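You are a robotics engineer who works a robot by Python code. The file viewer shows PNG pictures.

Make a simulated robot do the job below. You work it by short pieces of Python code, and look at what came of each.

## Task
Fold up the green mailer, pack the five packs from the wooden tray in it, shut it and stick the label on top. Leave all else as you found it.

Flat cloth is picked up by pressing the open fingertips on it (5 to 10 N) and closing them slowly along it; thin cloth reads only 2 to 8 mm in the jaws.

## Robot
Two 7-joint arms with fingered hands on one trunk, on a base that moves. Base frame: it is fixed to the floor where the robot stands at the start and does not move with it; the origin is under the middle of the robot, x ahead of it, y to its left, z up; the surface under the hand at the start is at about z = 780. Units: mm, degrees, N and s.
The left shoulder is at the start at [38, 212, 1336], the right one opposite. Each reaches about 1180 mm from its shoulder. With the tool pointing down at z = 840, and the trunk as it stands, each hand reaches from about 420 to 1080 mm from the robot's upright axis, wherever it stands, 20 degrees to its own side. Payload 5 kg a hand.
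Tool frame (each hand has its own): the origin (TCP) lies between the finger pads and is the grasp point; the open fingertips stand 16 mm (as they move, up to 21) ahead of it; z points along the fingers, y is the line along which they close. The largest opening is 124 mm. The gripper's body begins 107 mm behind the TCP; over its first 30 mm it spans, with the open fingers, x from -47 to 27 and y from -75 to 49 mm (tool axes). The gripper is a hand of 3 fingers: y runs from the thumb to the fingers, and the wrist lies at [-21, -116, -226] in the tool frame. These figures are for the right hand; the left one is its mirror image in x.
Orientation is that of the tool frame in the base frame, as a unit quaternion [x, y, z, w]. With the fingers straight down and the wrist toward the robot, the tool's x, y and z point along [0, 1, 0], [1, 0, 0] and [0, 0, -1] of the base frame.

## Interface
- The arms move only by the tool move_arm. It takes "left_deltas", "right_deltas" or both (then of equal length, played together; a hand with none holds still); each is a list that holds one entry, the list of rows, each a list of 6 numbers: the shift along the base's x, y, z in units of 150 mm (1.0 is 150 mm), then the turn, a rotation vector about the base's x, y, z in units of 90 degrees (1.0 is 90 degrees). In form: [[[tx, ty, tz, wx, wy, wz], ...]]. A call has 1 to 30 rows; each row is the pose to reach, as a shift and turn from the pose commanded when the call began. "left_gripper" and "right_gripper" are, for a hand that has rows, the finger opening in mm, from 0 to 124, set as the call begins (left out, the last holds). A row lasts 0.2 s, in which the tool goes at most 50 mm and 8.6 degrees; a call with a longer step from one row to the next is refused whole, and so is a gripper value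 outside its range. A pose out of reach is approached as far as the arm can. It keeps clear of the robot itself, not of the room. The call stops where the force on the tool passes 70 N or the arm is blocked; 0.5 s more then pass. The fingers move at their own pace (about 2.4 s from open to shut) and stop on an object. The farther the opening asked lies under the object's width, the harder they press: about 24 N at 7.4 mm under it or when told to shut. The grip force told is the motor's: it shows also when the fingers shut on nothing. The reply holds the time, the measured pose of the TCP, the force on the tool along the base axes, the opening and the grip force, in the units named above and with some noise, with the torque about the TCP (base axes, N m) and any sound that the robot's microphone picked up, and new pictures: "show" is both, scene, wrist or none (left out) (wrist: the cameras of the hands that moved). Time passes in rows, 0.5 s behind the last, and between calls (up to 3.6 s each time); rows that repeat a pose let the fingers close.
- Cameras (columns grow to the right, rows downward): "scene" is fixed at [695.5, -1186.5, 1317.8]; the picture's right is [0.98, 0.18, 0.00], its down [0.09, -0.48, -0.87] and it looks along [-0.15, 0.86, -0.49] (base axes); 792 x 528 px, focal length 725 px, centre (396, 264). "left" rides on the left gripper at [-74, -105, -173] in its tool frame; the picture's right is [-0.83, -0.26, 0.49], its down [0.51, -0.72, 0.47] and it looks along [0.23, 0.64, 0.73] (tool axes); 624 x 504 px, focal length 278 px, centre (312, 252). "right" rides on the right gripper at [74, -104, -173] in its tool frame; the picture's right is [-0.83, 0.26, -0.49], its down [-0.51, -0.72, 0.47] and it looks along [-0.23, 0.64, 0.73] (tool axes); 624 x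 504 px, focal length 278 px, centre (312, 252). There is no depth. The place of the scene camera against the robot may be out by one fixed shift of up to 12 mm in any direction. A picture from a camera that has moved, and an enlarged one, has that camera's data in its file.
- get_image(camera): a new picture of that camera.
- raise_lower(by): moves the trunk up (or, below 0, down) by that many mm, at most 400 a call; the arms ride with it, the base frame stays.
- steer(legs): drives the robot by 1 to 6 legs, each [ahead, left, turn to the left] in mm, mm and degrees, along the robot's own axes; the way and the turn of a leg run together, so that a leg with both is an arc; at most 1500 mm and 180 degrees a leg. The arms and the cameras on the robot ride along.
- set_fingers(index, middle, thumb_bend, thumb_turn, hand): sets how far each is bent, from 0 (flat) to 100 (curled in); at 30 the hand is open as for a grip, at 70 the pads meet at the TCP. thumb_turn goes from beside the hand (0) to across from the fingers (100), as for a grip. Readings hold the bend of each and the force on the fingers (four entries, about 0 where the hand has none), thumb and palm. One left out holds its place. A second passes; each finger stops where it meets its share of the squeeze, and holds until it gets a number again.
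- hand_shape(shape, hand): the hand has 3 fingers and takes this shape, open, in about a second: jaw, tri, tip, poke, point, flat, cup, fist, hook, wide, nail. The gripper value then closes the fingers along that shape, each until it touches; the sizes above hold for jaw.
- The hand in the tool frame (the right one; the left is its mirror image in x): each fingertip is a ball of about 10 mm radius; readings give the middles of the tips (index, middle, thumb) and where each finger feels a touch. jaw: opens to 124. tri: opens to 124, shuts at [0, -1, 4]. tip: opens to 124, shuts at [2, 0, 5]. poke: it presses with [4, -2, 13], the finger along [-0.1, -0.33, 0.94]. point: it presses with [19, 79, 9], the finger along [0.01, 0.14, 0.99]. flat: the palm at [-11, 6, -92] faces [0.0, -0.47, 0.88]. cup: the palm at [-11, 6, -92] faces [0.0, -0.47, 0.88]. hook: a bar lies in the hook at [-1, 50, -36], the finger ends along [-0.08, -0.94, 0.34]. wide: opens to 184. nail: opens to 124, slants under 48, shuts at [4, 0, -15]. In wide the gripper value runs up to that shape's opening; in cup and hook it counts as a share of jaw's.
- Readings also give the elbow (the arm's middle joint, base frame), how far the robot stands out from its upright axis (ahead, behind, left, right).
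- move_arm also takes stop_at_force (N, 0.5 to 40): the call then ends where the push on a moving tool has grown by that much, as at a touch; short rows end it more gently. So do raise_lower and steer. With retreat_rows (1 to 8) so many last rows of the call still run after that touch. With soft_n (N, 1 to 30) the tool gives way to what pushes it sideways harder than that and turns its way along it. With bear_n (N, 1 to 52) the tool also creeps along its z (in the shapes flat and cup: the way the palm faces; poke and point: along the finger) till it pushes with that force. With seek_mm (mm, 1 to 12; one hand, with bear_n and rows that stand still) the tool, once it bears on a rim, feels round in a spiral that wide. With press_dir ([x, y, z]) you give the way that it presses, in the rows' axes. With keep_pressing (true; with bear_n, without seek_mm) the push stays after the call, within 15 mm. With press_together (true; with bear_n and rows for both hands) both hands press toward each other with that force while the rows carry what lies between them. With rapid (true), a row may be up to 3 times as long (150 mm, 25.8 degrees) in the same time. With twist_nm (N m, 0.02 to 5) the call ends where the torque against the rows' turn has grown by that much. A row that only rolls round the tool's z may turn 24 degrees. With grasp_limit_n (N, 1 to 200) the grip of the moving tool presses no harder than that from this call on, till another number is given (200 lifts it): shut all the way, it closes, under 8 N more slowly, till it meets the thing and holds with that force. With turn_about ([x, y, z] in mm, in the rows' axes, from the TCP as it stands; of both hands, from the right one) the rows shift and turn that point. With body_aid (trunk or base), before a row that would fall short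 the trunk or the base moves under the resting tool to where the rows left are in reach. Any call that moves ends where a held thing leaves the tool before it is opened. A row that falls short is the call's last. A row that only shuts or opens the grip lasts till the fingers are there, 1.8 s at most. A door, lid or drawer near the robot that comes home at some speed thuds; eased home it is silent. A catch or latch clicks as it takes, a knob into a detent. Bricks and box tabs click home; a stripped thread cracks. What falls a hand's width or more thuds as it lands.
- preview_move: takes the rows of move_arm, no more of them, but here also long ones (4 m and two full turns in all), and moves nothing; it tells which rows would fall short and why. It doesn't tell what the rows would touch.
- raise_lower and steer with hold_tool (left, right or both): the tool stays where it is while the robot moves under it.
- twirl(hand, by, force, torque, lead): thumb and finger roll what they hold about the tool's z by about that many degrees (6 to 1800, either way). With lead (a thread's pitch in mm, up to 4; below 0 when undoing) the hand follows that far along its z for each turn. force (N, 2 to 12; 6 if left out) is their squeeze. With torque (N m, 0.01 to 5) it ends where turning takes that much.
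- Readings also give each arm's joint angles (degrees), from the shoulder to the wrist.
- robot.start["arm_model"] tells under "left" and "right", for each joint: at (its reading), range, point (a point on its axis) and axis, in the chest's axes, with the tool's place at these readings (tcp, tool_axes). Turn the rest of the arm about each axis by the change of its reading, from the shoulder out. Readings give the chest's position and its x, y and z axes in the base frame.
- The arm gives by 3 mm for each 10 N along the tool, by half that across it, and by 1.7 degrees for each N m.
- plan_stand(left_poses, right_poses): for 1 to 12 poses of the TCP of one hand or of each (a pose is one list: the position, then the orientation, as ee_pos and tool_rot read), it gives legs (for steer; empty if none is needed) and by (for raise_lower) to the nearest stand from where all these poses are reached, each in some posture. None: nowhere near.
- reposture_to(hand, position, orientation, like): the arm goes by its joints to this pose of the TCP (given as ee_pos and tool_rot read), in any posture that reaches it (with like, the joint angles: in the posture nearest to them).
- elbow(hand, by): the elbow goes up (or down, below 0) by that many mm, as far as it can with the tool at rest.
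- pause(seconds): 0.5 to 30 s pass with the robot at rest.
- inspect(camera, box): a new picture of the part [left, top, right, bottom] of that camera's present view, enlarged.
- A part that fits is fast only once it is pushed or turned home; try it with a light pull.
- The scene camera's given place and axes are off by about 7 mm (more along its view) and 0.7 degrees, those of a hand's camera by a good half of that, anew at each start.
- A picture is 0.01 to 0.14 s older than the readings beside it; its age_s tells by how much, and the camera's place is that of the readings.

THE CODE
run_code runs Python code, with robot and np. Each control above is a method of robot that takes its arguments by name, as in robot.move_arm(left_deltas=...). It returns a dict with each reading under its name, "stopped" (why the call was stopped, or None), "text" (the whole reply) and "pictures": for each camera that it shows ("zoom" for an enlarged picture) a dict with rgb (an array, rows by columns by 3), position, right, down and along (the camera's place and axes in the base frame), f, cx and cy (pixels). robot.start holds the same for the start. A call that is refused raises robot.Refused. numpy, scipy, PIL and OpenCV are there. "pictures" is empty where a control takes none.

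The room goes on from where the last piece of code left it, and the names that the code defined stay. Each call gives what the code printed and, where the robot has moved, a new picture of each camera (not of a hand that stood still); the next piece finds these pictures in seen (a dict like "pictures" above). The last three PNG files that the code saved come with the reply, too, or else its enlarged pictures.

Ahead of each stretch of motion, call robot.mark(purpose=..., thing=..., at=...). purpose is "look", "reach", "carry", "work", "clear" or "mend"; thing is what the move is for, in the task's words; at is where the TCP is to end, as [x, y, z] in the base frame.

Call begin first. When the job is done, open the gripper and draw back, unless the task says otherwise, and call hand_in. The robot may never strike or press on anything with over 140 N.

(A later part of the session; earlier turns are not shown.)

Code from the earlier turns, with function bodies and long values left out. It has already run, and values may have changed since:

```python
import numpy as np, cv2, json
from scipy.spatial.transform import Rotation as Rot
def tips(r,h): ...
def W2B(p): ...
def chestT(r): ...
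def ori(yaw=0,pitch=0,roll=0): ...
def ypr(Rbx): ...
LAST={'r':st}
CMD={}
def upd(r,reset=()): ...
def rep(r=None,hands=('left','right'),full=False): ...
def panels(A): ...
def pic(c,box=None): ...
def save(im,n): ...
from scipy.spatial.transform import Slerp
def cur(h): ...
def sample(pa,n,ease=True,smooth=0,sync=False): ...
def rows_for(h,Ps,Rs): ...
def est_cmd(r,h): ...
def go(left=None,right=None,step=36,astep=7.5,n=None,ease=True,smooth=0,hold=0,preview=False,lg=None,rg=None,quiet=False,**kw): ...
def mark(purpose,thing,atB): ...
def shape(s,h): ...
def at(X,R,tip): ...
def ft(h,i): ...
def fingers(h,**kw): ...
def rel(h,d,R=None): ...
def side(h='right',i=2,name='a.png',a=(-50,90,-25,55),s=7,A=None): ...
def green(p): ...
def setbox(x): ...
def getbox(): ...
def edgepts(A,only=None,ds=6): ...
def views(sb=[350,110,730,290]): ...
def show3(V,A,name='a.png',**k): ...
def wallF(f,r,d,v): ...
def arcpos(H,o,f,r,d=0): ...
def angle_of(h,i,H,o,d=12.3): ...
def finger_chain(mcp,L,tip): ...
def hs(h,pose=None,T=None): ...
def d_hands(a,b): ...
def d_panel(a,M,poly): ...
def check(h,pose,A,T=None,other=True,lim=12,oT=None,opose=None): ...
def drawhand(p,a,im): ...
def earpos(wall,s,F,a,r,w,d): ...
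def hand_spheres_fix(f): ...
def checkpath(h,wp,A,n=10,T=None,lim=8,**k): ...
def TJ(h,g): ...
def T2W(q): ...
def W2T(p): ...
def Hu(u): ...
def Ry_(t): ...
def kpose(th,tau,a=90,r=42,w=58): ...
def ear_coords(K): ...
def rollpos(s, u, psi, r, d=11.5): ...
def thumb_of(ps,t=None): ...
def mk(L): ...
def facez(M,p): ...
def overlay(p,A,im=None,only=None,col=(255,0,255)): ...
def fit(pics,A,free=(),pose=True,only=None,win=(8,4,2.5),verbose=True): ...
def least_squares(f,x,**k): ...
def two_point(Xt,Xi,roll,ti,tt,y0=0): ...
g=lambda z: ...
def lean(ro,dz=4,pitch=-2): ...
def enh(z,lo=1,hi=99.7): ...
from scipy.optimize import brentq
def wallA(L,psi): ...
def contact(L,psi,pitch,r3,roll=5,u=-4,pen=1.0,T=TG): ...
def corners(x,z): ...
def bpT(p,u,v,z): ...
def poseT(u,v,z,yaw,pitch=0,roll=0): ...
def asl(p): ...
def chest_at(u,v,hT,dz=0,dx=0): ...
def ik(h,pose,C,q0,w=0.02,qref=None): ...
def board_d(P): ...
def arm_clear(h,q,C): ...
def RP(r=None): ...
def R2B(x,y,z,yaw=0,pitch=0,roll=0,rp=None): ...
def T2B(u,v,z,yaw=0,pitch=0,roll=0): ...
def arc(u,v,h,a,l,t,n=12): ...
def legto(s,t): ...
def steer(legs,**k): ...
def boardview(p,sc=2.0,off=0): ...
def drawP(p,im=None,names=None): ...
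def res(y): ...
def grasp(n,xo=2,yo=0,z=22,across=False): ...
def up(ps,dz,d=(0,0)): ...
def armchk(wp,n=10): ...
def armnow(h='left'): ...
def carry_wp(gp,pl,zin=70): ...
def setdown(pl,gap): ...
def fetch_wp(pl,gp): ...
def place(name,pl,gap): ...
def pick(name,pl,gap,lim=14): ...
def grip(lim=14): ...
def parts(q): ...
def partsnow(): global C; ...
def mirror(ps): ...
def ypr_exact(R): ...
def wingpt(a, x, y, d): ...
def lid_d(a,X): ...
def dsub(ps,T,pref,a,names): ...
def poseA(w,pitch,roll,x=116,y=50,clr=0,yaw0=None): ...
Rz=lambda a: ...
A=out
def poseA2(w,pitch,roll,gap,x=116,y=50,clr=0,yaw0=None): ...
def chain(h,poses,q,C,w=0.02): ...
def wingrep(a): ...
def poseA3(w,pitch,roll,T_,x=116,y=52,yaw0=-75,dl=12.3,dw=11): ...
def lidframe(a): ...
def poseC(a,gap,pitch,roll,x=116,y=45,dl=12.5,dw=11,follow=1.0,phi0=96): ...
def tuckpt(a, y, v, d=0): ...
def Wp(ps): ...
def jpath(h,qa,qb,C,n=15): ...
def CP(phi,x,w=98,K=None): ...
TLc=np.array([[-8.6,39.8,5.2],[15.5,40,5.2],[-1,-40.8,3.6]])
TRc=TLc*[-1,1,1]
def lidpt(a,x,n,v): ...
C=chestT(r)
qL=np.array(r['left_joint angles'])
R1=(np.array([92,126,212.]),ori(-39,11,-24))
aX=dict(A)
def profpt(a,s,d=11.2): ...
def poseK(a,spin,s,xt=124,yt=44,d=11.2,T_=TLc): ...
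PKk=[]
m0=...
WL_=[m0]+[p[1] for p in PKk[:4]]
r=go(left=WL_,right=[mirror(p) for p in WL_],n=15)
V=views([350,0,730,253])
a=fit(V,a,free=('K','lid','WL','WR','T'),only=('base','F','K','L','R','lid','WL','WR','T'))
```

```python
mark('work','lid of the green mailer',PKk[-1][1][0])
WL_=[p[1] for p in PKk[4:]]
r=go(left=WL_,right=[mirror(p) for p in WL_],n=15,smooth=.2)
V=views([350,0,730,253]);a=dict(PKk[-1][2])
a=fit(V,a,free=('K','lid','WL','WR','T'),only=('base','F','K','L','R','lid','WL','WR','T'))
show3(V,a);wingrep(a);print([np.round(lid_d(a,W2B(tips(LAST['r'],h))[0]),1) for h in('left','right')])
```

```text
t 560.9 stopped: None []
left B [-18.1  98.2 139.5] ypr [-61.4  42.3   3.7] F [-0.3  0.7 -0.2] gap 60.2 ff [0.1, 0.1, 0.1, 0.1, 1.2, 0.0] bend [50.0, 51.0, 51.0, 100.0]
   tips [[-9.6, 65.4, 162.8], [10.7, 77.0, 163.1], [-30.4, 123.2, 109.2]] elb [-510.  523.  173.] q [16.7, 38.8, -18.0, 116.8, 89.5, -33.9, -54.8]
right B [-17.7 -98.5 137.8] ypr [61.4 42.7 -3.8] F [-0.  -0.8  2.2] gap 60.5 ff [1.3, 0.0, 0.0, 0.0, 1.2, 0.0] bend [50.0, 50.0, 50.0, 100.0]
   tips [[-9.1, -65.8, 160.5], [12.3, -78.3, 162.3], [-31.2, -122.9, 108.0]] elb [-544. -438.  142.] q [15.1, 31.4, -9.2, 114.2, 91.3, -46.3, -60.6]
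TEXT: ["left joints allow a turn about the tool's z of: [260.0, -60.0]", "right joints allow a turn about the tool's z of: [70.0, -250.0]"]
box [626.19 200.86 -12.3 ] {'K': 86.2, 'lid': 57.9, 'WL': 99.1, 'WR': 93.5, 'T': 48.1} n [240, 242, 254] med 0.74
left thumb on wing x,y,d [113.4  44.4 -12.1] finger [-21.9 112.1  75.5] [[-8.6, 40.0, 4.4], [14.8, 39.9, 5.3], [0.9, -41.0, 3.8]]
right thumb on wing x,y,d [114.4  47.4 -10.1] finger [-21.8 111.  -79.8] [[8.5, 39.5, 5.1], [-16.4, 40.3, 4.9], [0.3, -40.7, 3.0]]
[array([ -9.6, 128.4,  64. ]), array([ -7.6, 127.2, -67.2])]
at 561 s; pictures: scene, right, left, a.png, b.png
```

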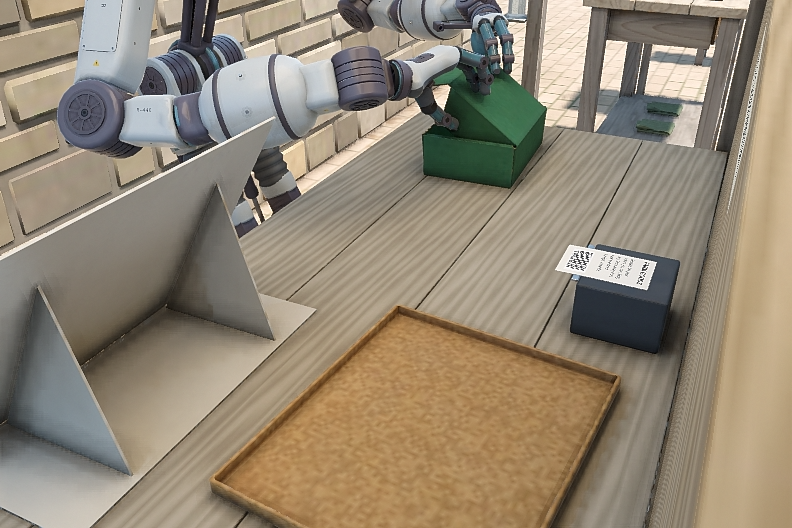

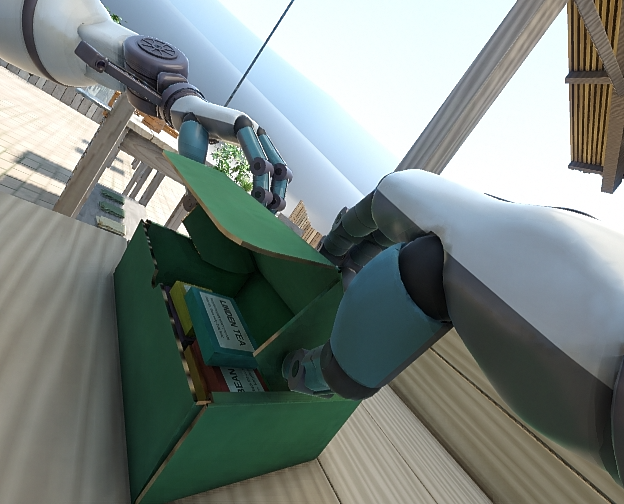

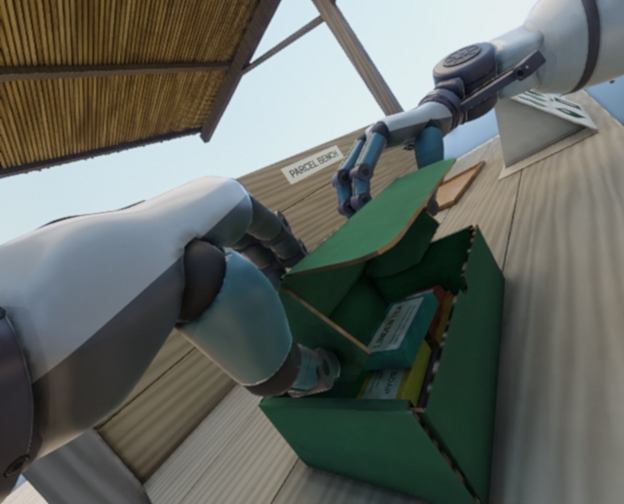

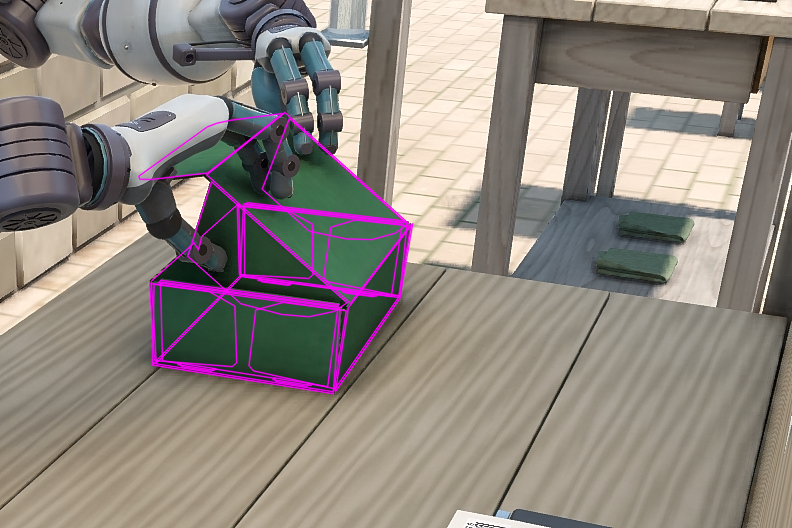

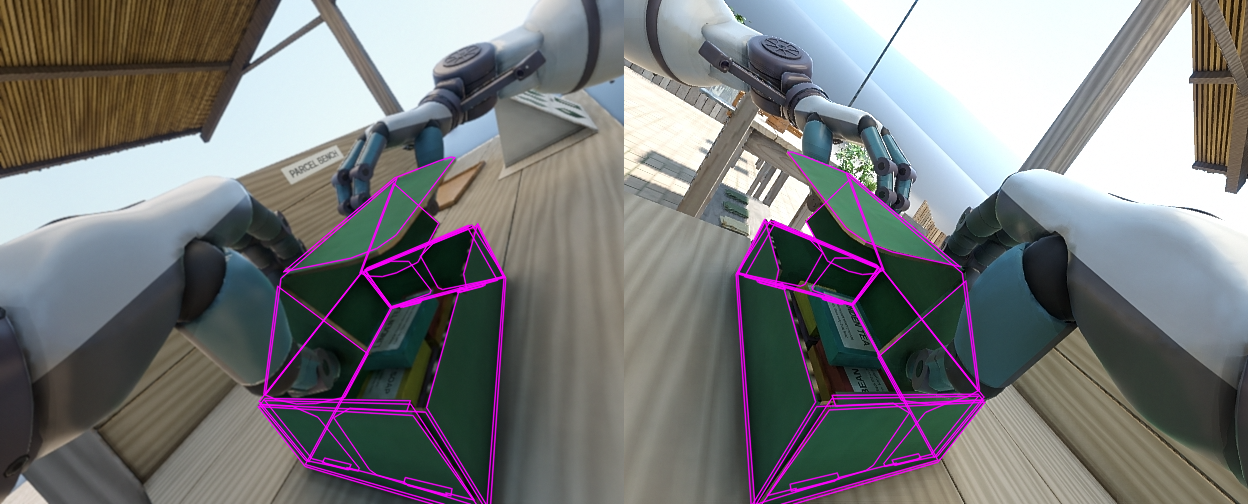

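```python
A.update(K=a['K'],lid=a['lid'],T=48,WL=89,WR=93)
GD=82;TD=np.array(TJ('left',GD));TD[2,1]-=1;VD=35
def poseD(phi,t,y,off=0,K=None):
    a=dict(A);a.update(T=t,K=K or A['K']);a['lid']=180-a['K']-phi
    Pt=tuckpt(a,y,VD,11);tf_=(TD[0]+TD[1])/2
    def f(pi):
        p_,R_=at(Pt,ori(0,pi,0),TD[2]);return lid_d(a,p_+R_@tf_)[0]+11.2+off
    pi=brentq(f,-40,50);return at(Pt,ori(0,pi,0),TD[2]),a
phi0=180-A['K']-A['lid'];print(phi0)
PD=[]
for phi,t,y,off in[(phi0,42,52,34),(phi0,60,52,22),(phi0,75,52,12),(phi0,88,52,5),(phi0-1,100,52,0),(28,100,50,-.5),(22,99,45,-1),(18,95,38,-1)]:
    ps,a_=poseD(phi,t,y,off);PD.append((phi,ps,a_))
    tipT=tuckpt(a_,72,0,1.2)
    print(round(phi),t,np.round(ps[0]),ypr(ps[1]),'thumb',np.round(ps[0]+ps[1]@TD[2]),'fx',np.round(lid_d(a_,ps[0]+ps[1]@TD[0])[1]),'tucktip',np.round(tipT),check('left',ps,a_,TD.tolist(),lim=10))
c0=cur('left')
wpL=[(c0[0]+[-4,36,24],c0[1]),(np.array([-35,125,228.]),ori(-35,22,2)),(np.array([-44,55,218.]),ori(-6,4,0)),PD[0][1]]
checkpath('left',wpL,A,n=30,T=TD.tolist(),lim=8)
_=go(left=wpL+[p[1] for p in PD],preview=True,n=28)
print(panels(A)['F'][0]@np.array([-162,0,2.4,1]))
```

```text
35.99505448247494
36 42 [-46.  35. 193.] [0.  9.9 0. ] thumb [-97.  35. 182.] fx 138.0 tucktip [-116.    0.  170.] [('T', -0.7, 'thumb3')]
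36 60 [-46.  35. 178.] [ 0.  10.6  0. ] thumb [-96.  35. 165.] fx 128.0 tucktip [-110.    0.  148.] [('T', -0.7, 'thumb3')]
36 75 [-41.  35. 163.] [0.  8.9 0. ] thumb [-91.  35. 152.] fx 115.0 tucktip [-101.    0.  132.] [('T', -0.7, 'thumb3')]
36 88 [-34.  35. 151.] [0.  6.8 0. ] thumb [-85.  35. 142.] fx 101.0 tucktip [-89.   0. 120.] [('lid', 5.0, 'index3'), ('T', -0.7, 'thumb3')]
35 100 [-26.  35. 139.] [0.  5.2 0. ] thumb [-77.  35. 131.] fx 87.0 tucktip [-77.   0. 109.] [('lid', 0.0, 'index3'), ('T', -0.7, 'thumb3')]
28 100 [-32.  35. 125.] [ 0.  10.4  0. ] thumb [-82.  35. 113.] fx 86.0 tucktip [-79.   0.  89.] [('lid', -0.5, 'index3'), ('T', -0.7, 'thumb3')]
22 99 [-35.  35. 114.] [ 0.  12.7  0. ] thumb [-84.  35. 100.] fx 83.0 tucktip [-81.   0.  71.] [('lid', -1.0, 'index3'), ('T', -0.7, 'thumb3')]
18 95 [-37.  35. 109.] [ 0.  11.8  0. ] thumb [-86.  35.  96.] fx 83.0 tucktip [-85.   0.  60.] [('F', 6.4, 'thumb3'), ('lid', -1.0, 'index3'), ('T', -0.7, 'thumb3')]
29 [-46.  35. 193.] [('T', 4.7, 'thumb3')]
28 rows: every row is in reach
left fingertips at the last pose, as now bent (base frame): [[635.0, 225.0, 892.0], [640.0, 248.0, 892.0], [559.0, 250.0, 876.0]]
[-88.92350867   0.          79.05370295   1.        ]
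at 561 s; pictures: scene
```

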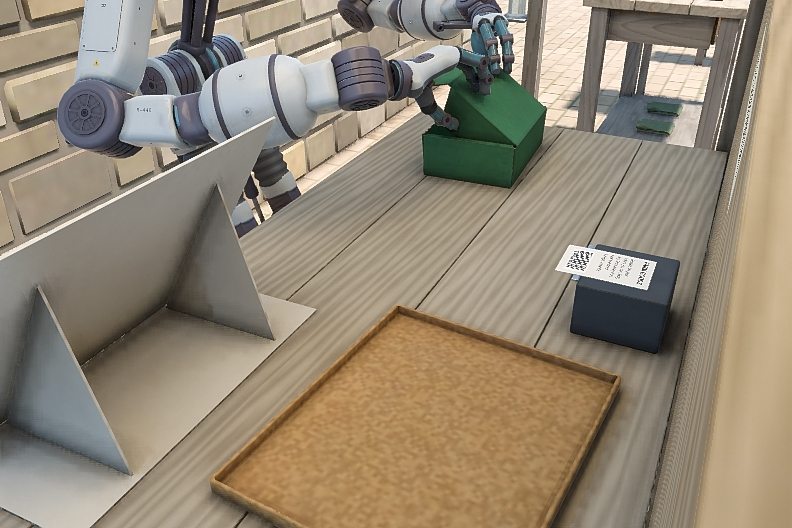

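```python
mark('reach','tuck flap of the green mailer',PD[0][1][0])
r=go(left=wpL,n=14,smooth=.5,lg=GD)
V=views([350,0,730,253]);a=dict(A)
a=fit(V,a,free=('lid','T'),only=('base','F','K','L','R','lid','WL','WR','T'))
show3(V,a);print(r['left_fingertips']);rep(hands=['right'])
```

```text
t 564.2 stopped: None []
left B [-45.6  32.9 193.1] ypr [-0.2  9.9 -0.1] F [-0.8 -0.1 -0.8] gap 81.2 ff [0.1, 0.0, 0.1, 0.0, 0.0, 0.0] bend [44.0, 44.0, 44.0, 99.0]
   tips [[4.4, 24.3, 196.8], [4.6, 47.9, 196.8], [-96.3, 33.0, 180.9]] elb [-410.  318.  106.] q [30.5, 13.3, -35.5, 134.0, -10.0, -100.4, 35.9]
TEXT: ["left joints allow a turn about the tool's z of: [270.0, -70.0]"]
box [626.83 201.34 -12.53] {'lid': 58.3, 'T': 47.1} n [248, 205, 231] med 0.74
[[-8.4, 50.0, 5.0], [15.3, 50.1, 4.9], [-0.1, -52.0, 3.3]]
t 564.2 stopped: None []
right B [ -18.1 -100.3  137.8] ypr [61.2 42.7 -3.6] F [ 0.5 -1.3  1. ] gap 59.3 ff [1.8, 0.0, 0.0, 0.0, 1.1, 0.0] bend [51.0, 50.0, 51.0, 100.0]
   tips [[-10.7, -67.6, 160.1], [12.0, -80.0, 162.3], [-30.9, -124.6, 106.7]] elb [-543. -437.  146.] q [15.1, 31.4, -9.2, 114.3, 91.2, -46.3, -60.5]
at 564 s; pictures: scene, left, a.png, b.png
```

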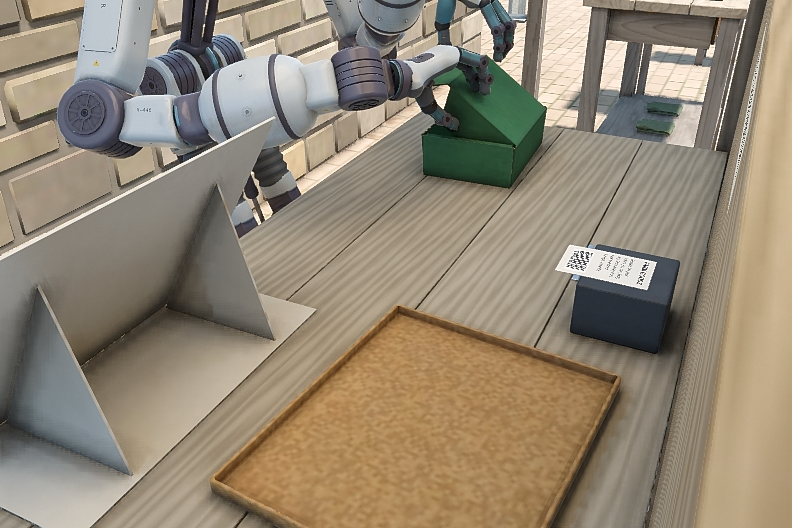

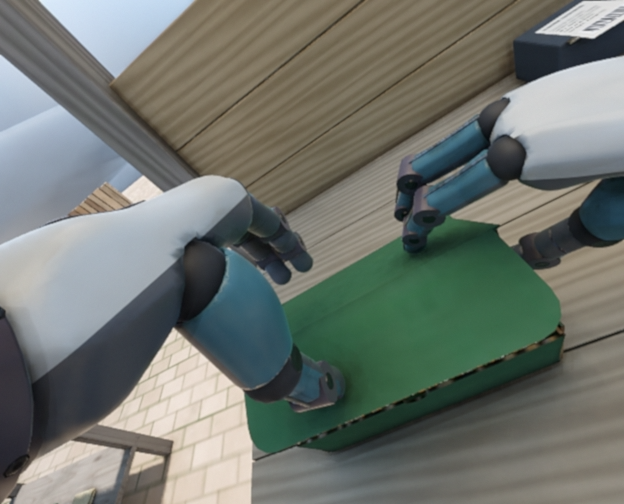

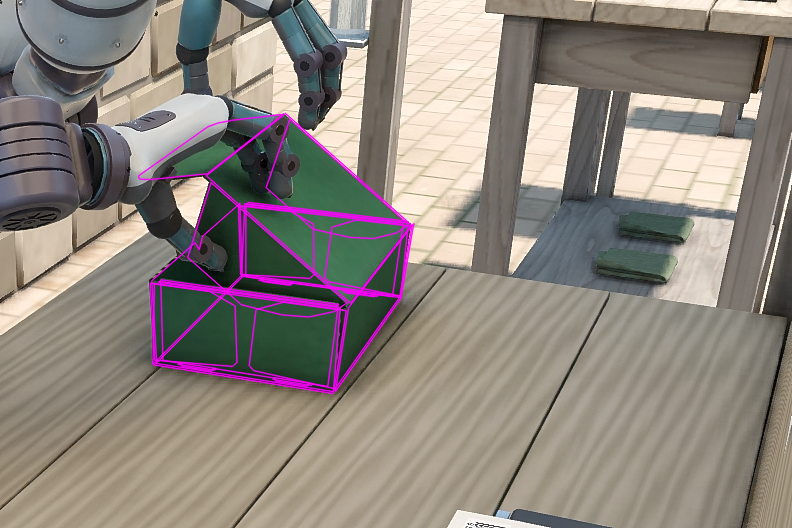

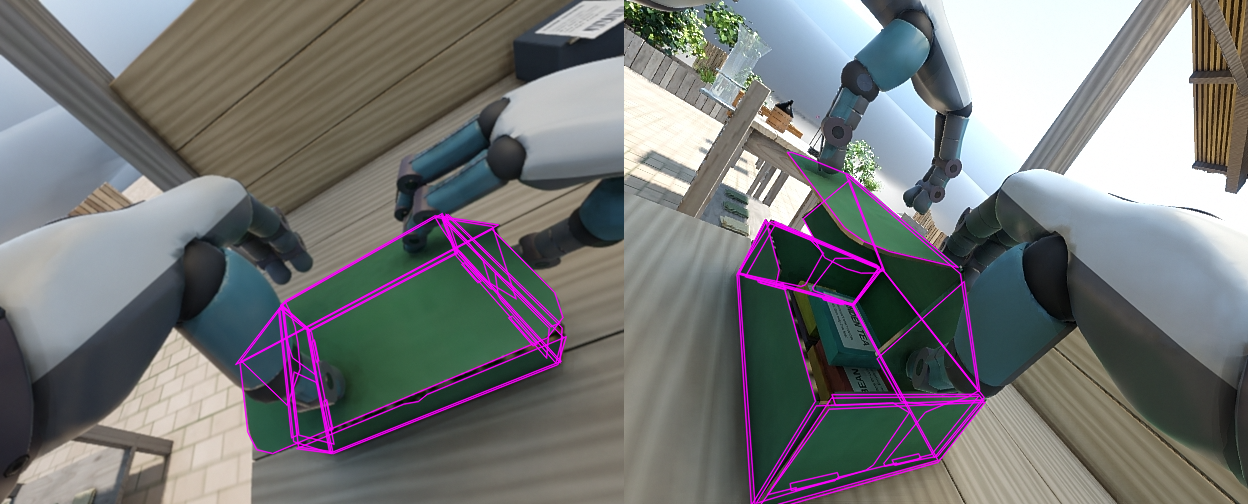

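```python
mark('work','tuck flap of the green mailer',PD[4][1][0])
r=go(left=[p[1] for p in PD[1:5]],n=10)
V=views([350,0,730,253]);a=dict(PD[4][2])
a=fit(V,a,free=('K','lid','T'),only=('base','F','K','L','R','lid','WL','WR','T'))
show3(V,a);rep(hands=['right']);print('tuck tip',np.round(tuckpt(a,72,0,1.2),1),'phi',180-a['K']-a['lid'])
```

```text
t 566.6 stopped: None []
left B [-29.2  34.5 139.7] ypr [-0.3  5.3 -0.3] F [-2.1  1.9  2.1] gap 83.5 ff [0.0, 0.0, 0.0, 0.1, 3.0, 0.0] bend [44.0, 44.0, 42.0, 100.0]
   tips [[21.0, 25.9, 139.4], [21.2, 49.6, 139.4], [-80.8, 35.9, 131.8]] elb [-418.  319.  100.] q [29.0, 13.5, -33.6, 127.6, -6.5, -96.2, 35.8]
TEXT: ["left joints allow a turn about the tool's z of: [260.0, -80.0]"]
box [637.03 199.94 -14.91] {'K': 87.1, 'lid': 64.1, 'T': 82.8} n [270, 177, 229] med 0.82
t 566.6 stopped: None []
right B [ -23.7 -102.6  137.4] ypr [63.8 42.5 -3.9] F [ 0.2 -1.8 -1. ] gap 59.3 ff [0.1, 0.0, 0.0, 0.0, 1.3, 0.0] bend [51.0, 50.0, 50.0, 100.0]
   tips [[-17.7, -69.6, 159.6], [5.5, -81.0, 161.8], [-35.6, -127.7, 107.6]] elb [-535. -461.  146.] q [15.1, 31.4, -9.2, 114.2, 91.2, -46.4, -60.6]
tuck tip [-99.5   0.  101.3] phi 28.806339162318565
at 567 s; pictures: scene, left, a.png, b.png
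```

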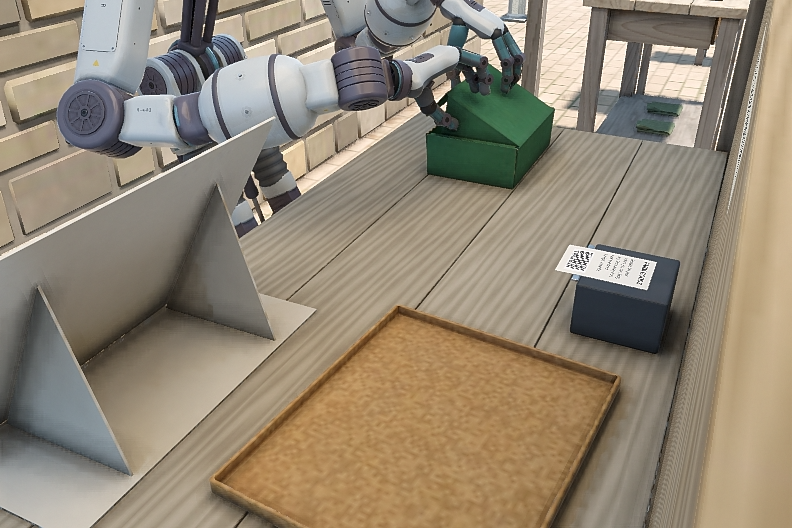

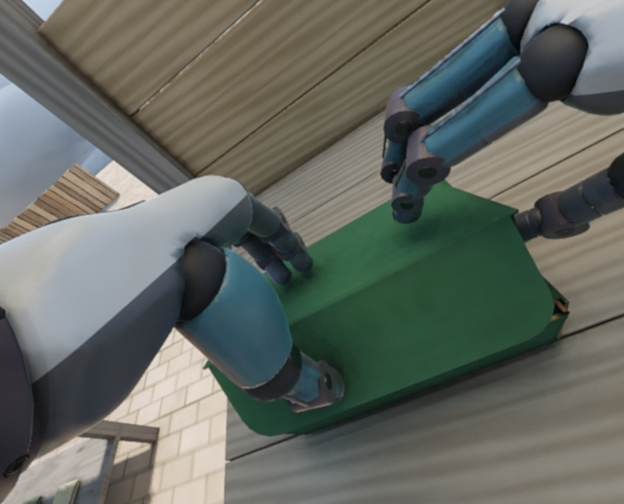

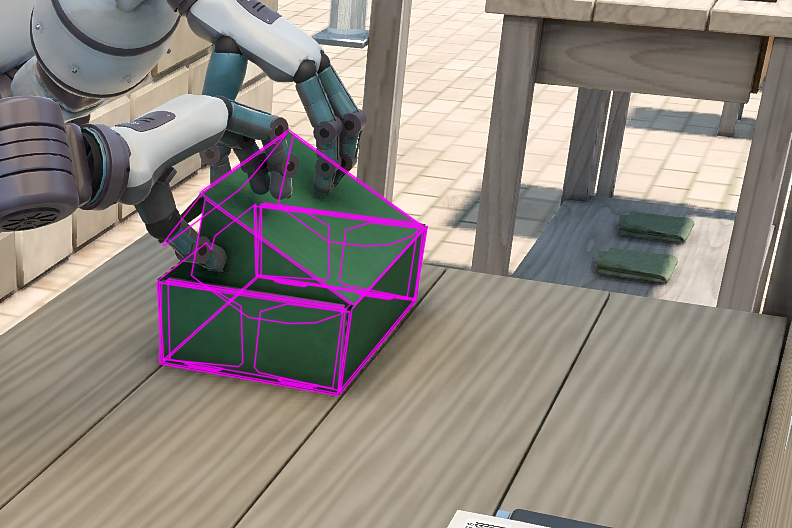

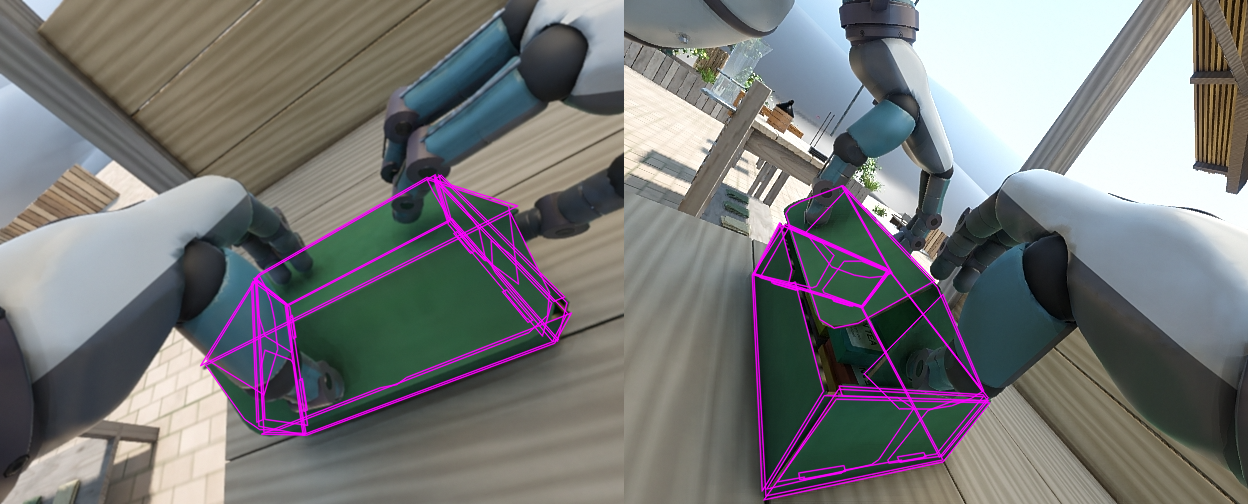

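```python
A.update(K=86.5,lid=64.7,T=83)
for h in('left','right'): CMD[h]=est_cmd(LAST['r'],h)
def backpt(a,z,v,d=11.2): return (panels(a)['K'][0]@np.array([84+z,v,1.2-d,1]))[:3]
Pi=backpt(A,56,-2);
def fy(yw):
    p_,R_=at(Pi,ori(yw,10,0),TRc[0]);X=p_+R_@TRc[2];q=np.linalg.inv(panels(A)['K'][0])@np.r_[X,1];return 1.2-q[2]-11.2
yw=brentq(fy,60,110);HB=at(Pi,ori(yw,10,0),TRc[0]);print(yw,np.round(HB[0]),np.round(HB[0]+TRc@HB[1].T),check('right',HB,A,TRc.tolist()))
c0=cur('right')
wpR=[(c0[0]+[6,-26,16],c0[1]),(np.array([55,-110,160.]),ori(76,28,0)),(np.array([112,-55,118.]),ori(yw,13,0)),(HB[0]+[9,0,14],HB[1]),HB]
checkpath('right',wpR,A,n=30,lim=8)
_=go(right=wpR,preview=True,n=13,smooth=.4)
for o_ in chain('right',wpR,np.array(LAST['r']['right_joint angles']),C):print(o_)
```

```text
84.00573866415056 [103. -43.  55.] [[ 99.  -2.  56.]
 [123.  -4.  56.]
 [ 98. -82.  44.]] [('K', -6.5, 'thumb2'), ('lid', -5.5, 'thumb2')]
25 [112. -48.  90.] [('K', 7.6, 'thumb3')]
26 [112. -46.  80.] [('K', 6.4, 'thumb3'), ('lid', 6.7, 'thumb3')]
27 [112. -43.  71.] [('K', 4.6, 'thumb2'), ('lid', 5.0, 'thumb2')]
28 [108. -43.  63.] [('K', 0.0, 'thumb2'), ('lid', 0.6, 'thumb2')]
29 [103. -43.  55.] [('K', -5.6, 'thumb2'), ('lid', -4.7, 'thumb2')]
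13 rows: every row is in reach
right fingertips at the last pose, as now bent (base frame): [[731.0, 173.0, 837.0], [755.0, 164.0, 837.0], [711.0, 95.0, 825.0]]
([16, 33, -7, 114, 94, -48, -60], np.float64(0.0))
([39, 33, -19, 100, 91, -67, -55], np.float64(0.0))
([53, 26, -32, 86, 80, -76, -55], np.float64(0.0))
([52, 24, -35, 83, 77, -74, -57], np.float64(0.0))
([51, 25, -35, 83, 77, -73, -57], np.float64(0.0))
at 567 s; pictures: scene
```

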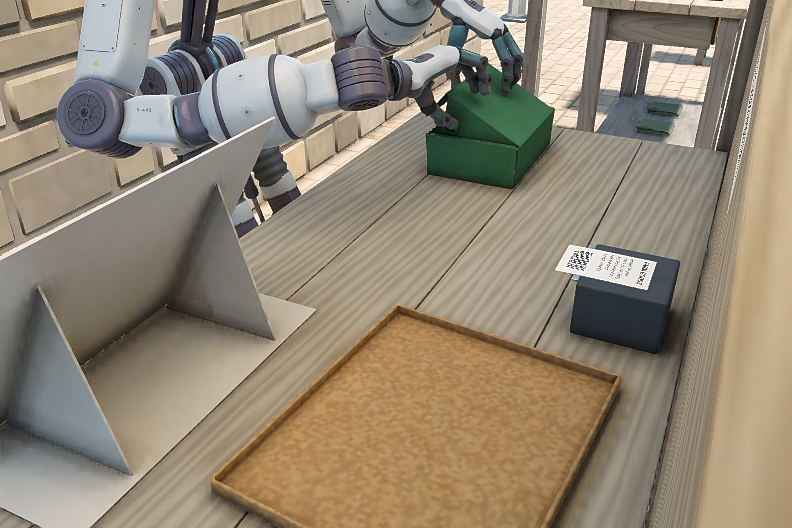

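```python
Pi=backpt(A,58,18)
def fy(yw):
    p_,R_=at(Pi,ori(yw,10,13),TRc[0]);X=p_+R_@TRc[2];q=np.linalg.inv(panels(A)['K'][0])@np.r_[X,1];return 1.2-q[2]-11.8
yw=brentq(fy,60,110);HB=at(Pi,ori(yw,10,13),TRc[0]);print(yw,np.round(HB[0]),np.round(HB[0]+TRc@HB[1].T),check('right',HB,A,TRc.tolist()))
wpR=[(c0[0]+[6,-26,16],c0[1]),(np.array([58,-108,160.]),ori(75,28,4)),(np.array([116,-45,120.]),ori(yw,13,11)),(HB[0]+[10,0,14],HB[1]),HB]
checkpath('right',wpR,A,n=30,lim=6)
r=go(right=wpR,preview=True,n=14,smooth=.3)
if 'every row is in reach' in r['text']:
    mark('reach','back wall of the green mailer',HB[0])
    r=go(right=wpR,n=14,smooth=.3)
    V=views([350,0,730,253]);a=dict(A)
    a=fit(V,a,free=('K','lid','T'),only=('base','F','K','L','R','lid','WL','WR','T'))
    show3(V,a);rep(hands=['left']);print('tuck tip',np.round(tuckpt(a,72,0,1.2),1),'phi',180-a['K']-a['lid'])
```

```text
84.22111530168708 [104. -22.  55.] [[ 99.  18.  58.]
 [122.  17.  53.]
 [ 98. -62.  44.]] [('K', 0.0, 'index3'), ('lid', 2.7, 'index2')]
28 [110. -22.  63.] [('K', 4.5, 'index3')]
29 [104. -22.  55.] [('K', -0.9, 'index3'), ('lid', 2.0, 'index2')]
14 rows: every row is in reach
right fingertips at the last pose, as now bent (base frame): [[737.0, 192.0, 839.0], [760.0, 185.0, 834.0], [717.0, 115.0, 825.0]]
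t 569.9 stopped: None []
right B [104.8 -21.   55.4] ypr [84.  10.  13.2] F [ 5.5 -0.8  2.7] gap 59.6 ff [4.0, 0.0, 0.0, 0.0, 1.2, 0.1] bend [51.0, 50.0, 50.0, 100.0]
   tips [[99.8, 19.0, 59.0], [123.9, 18.4, 54.0], [100.2, -60.4, 44.9]] elb [-246. -360.  230.] q [57.3, 20.8, -38.4, 71.2, 84.4, -79.9, -55.5]
TEXT: ["right joints allow a turn about the tool's z of: [140.0, -120.0]"]
box [640.96 198.59 -15.06] {'K': 86.3, 'lid': 65.9, 'T': 68.7} n [169, 214, 203] med 0.72
t 569.9 stopped: None []
left B [-43.6  31.8 140.1] ypr [ 2.4  5.3 -0.1] F [-2.1  0.9  1.9] gap 83.3 ff [0.0, 0.1, 0.1, 0.0, 3.0, 0.0] bend [44.0, 44.0, 43.0, 99.0]
   tips [[6.9, 25.5, 139.8], [6.1, 49.1, 139.8], [-96.5, 30.5, 131.8]] elb [-447.  299.  102.] q [29.0, 13.5, -33.6, 127.6, -6.6, -96.2, 35.8]
tuck tip [-111.7    0.   109.9] phi 27.740590425832693
at 570 s; pictures: scene, right, a.png, b.png
```

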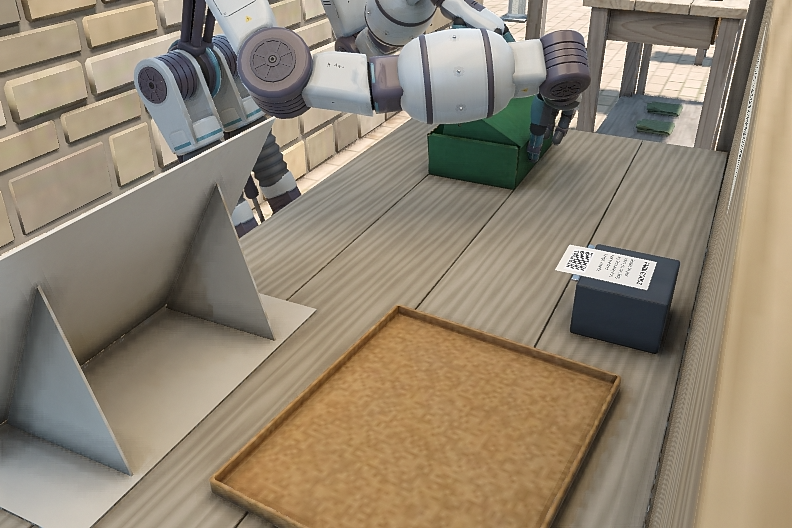

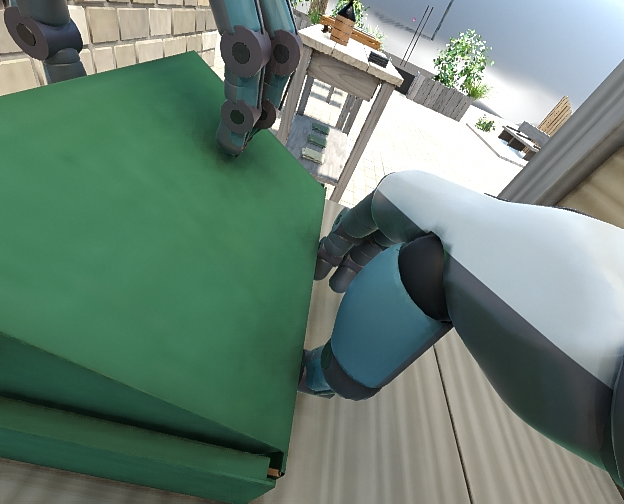

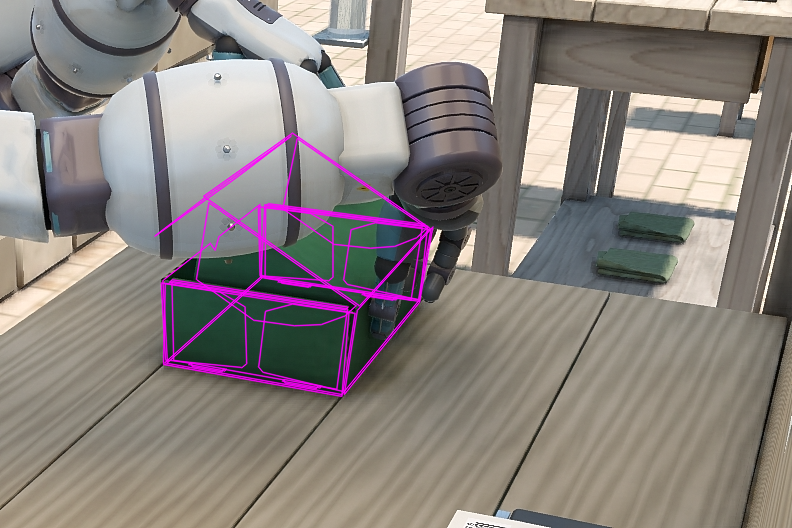

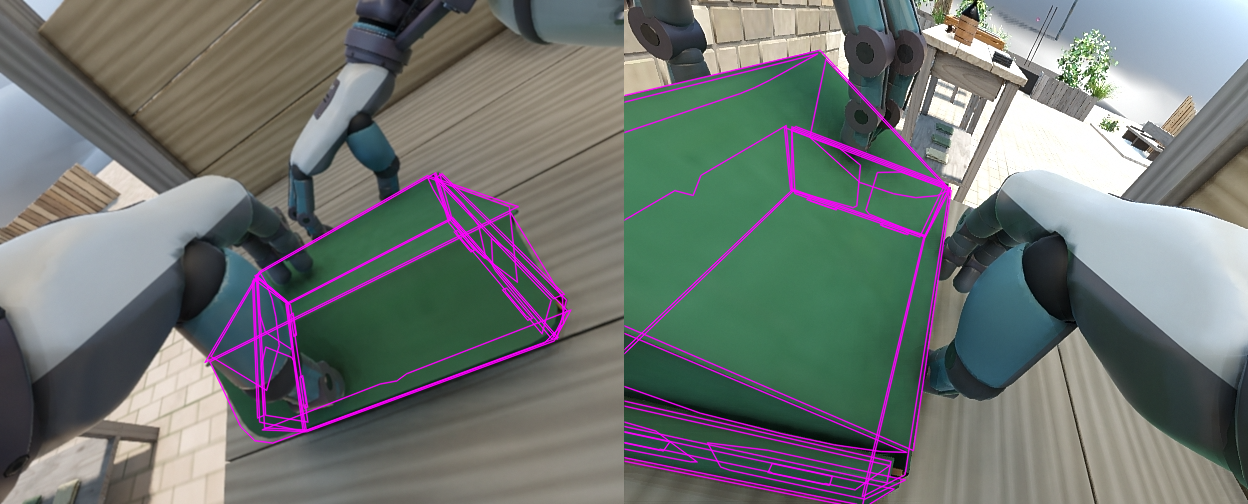

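```python
setbox([639,199,-15])
a=dict(A);a.update(K=86,lid=65.5,T=77)
V2=[pic('scene',[400,130,580,250]),pic('left',[180,150,600,489]),pic('right')]
a=fit(V2,a,free=('K','lid','T'),only=('base','F','K','L','R','lid','T'),win=(6,3,2))
rep()
X=W2B(tips(LAST['r'],'left'))[2];q=np.linalg.inv(panels(a)['T'][0])@np.r_[X,1];print('thumb on tuck y,d',q[0]-327,1.2-q[2],'phi',180-a['K']-a['lid'],'tip',tuckpt(a,72,0,1.2))
for i in(0,2):
    X=W2B(tips(LAST['r'],'right'))[i];q=np.linalg.inv(panels(a)['K'][0])@np.r_[X,1];print('right tip off back wall',1.2-q[2])
save(np.hstack([V2[1]['rgb'],overlay(V2[1],a,only=('F','T','lid'))]),'a.png');save(overlay(V2[0],a),'b.png')
```

```text
box [640.9  198.45 -15.08] {'K': 86.5, 'lid': 66.0, 'T': 69.6} n [162, 169, 137] med 0.56
t 569.9 stopped: None []
left B [-43.6  31.9 140.1] ypr [ 2.4  5.3 -0.1] F [-2.1  0.9  1.9] gap 83.3 ff [0.0, 0.1, 0.1, 0.0, 3.0, 0.0] bend [44.0, 44.0, 43.0, 99.0]
   tips [[7.0, 25.6, 139.8], [6.1, 49.3, 139.8], [-96.5, 30.6, 131.8]] elb [-447.  299.  102.] q [29.0, 13.5, -33.6, 127.6, -6.6, -96.2, 35.8]
right B [100.7 -20.2  55.4] ypr [84.1 10.  13.2] F [ 5.5 -0.8  2.7] gap 59.6 ff [4.0, 0.0, 0.0, 0.0, 1.2, 0.1] bend [51.0, 50.0, 50.0, 100.0]
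   tips [[95.6, 19.8, 59.0], [119.7, 19.2, 54.0], [96.3, -59.7, 44.9]] elb [-249. -360.  230.] q [57.3, 20.8, -38.4, 71.2, 84.4, -79.9, -55.5]
thumb on tuck y,d 45.29957470119837 8.6868673445782 phi 27.56372442777854 tip [-111.25190838    0.          108.31435599]
right tip off back wall 8.023476406539753
right tip off back wall 9.574645398396537
at 570 s; pictures: a.png, b.png
```

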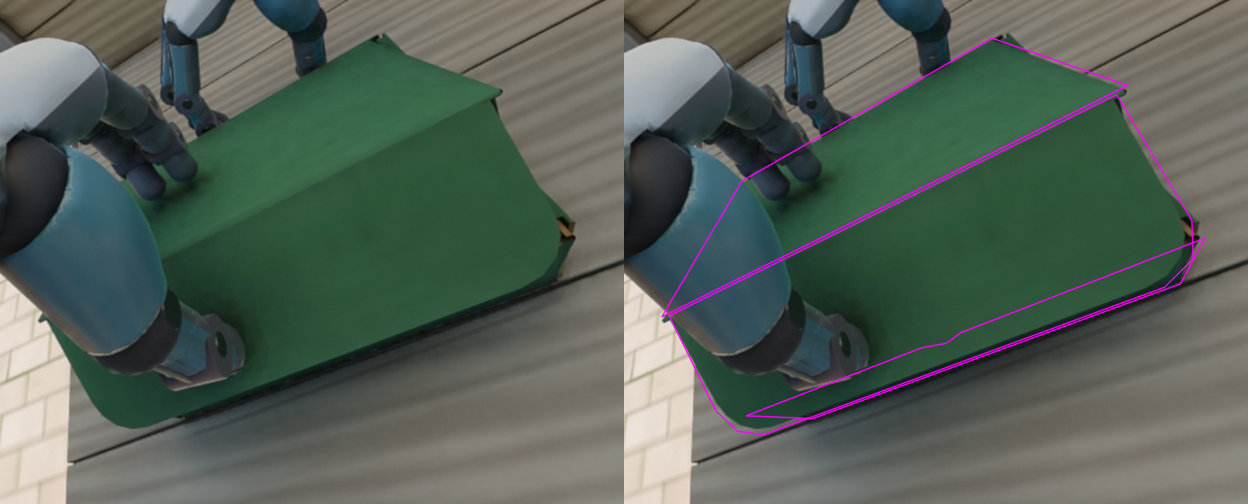

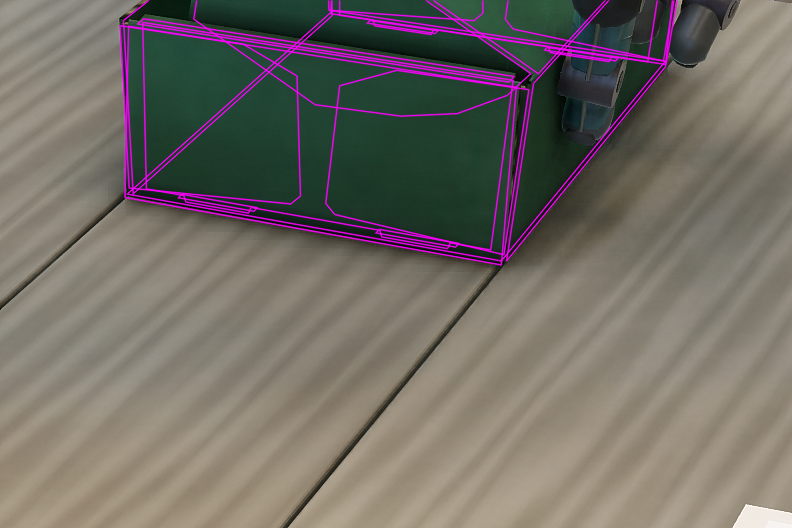

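```python
A.update(K=86.3,lid=66.2,T=73);VD=31;TD[2,1]=-54.5
PD=[]
for phi,t,y,off in[(28.5,82,45.5,11),(29.5,92,46,5),(30,102,46,1.5)]:
    ps,a_=poseD(phi,t,y,off);PD.append((phi,(ps[0],ori(1.5,ypr_exact(ps[1])[1],0)),a_))
    print(phi,t,np.round(ps[0],1),ypr(ps[1]),'thumb',np.round(ps[0]+ps[1]@TD[2],1),check('left',ps,a_,TD.tolist(),lim=10))
CMD['left']=est_cmd(LAST['r'],'left')
mark('work','tuck flap of the green mailer',PD[-1][1][0])
r=go(left=[p[1] for p in PD],n=6)
def lookD(a0):
    V2=[pic('scene',[400,100,580,220]),pic('left',[180,150,600,489]),pic('right')]
    a=fit(V2,dict(a0),free=('lid',),only=('base','F','K','L','R','lid'),win=(6,3,2))
    rep()
    X=W2B(tips(LAST['r'],'left'))[2]
    def f(t):
        b=dict(a);b['T']=t;return 1.2-(np.linalg.inv(panels(b)['T'][0])@np.r_[X,1])[2]-10.5
    try:
        a['T']=brentq(f,40,130);q=np.linalg.inv(panels(a)['T'][0])@np.r_[X,1];print('t from thumb',round(a['T'],1),'y',round(q[0]-327,1))
    except Exception as e: print('no t')
    print('phi',round(180-a['K']-a['lid'],1),'tip',np.round(tuckpt(a,72,0,1.2),1),'fingers',[np.round(lid_d(a,W2B(tips(LAST['r'],'left'))[i]),1) for i in(0,1)])
    save(np.hstack([V2[1]['rgb'],overlay(V2[1],a,only=('F','T','lid'))]),'a.png');save(overlay(V2[0],a,only=('F','T','lid','R')),'b.png');return a
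a=lookD(PD[-1][2])
```

```text
28.5 82 [-38.6  31.  141.7] [ 0.  11.3  0. ] thumb [-91.4  31.  128. ] [('T', -0.7, 'thumb3')]
29.5 92 [-31.6  31.  135.5] [0.  8.2 0. ] thumb [-85.1  31.  124.8] [('lid', 5.0, 'index3'), ('T', -0.7, 'thumb3')]
30 102 [-24.2  31.  130. ] [0.  5.9 0. ] thumb [-78.1  31.  121.4] [('lid', 1.5, 'index3'), ('T', -0.7, 'thumb3'), ('hand', 45.9, 'index2', 'index1')]
t 571.7 stopped: None []
left B [-25.8  32.  129. ] ypr [1.4 5.5 0.1] F [-5.5  1.6  2.4] gap 81.1 ff [0.0, 0.0, 0.0, 0.0, 5.5, 0.1] bend [44.0, 44.0, 44.0, 99.0]
   tips [[24.6, 24.9, 128.8], [24.1, 48.6, 128.9], [-77.5, 31.0, 120.9]] elb [-441.  304.  105.] q [30.0, 13.9, -33.6, 124.6, -5.4, -93.5, 35.5]
TEXT: ["left joints allow a turn about the tool's z of: [260.0, -80.0]"]
box [640.65 198.95 -15.  ] {'lid': 65.7} n [156, 195, 136] med 0.43
t 571.7 stopped: None []
left B [-25.4  31.7 129. ] ypr [1.3 5.5 0.1] F [-5.5  1.6  2.4] gap 81.1 ff [0.0, 0.0, 0.0, 0.0, 5.5, 0.1] bend [44.0, 44.0, 44.0, 99.0]
   tips [[25.0, 24.4, 128.8], [24.6, 48.1, 128.9], [-77.1, 30.7, 120.9]] elb [-440.  304.  105.] q [30.0, 13.9, -33.6, 124.6, -5.4, -93.5, 35.5]
right B [101.6 -21.2  55.1] ypr [84.  10.  13.1] F [ 6.9  0.3 -0.1] gap 59.7 ff [5.4, 0.0, 0.0, 0.1, 1.9, 0.0] bend [51.0, 50.0, 50.0, 100.0]
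   tips [[96.1, 18.8, 59.0], [120.7, 18.2, 53.7], [96.4, -60.3, 44.8]] elb [-248. -360.  231.] q [57.2, 20.8, -38.4, 71.1, 84.4, -79.8, -55.6]
t from thumb 102.4 y 40.2
phi 28.0 tip [-76.7   0.   87.8] fingers [array([-13.4,  79.7,  24.4]), array([-13.3,  80.1,  48.1])]
at 572 s; pictures: scene, left, a.png, b.png
```

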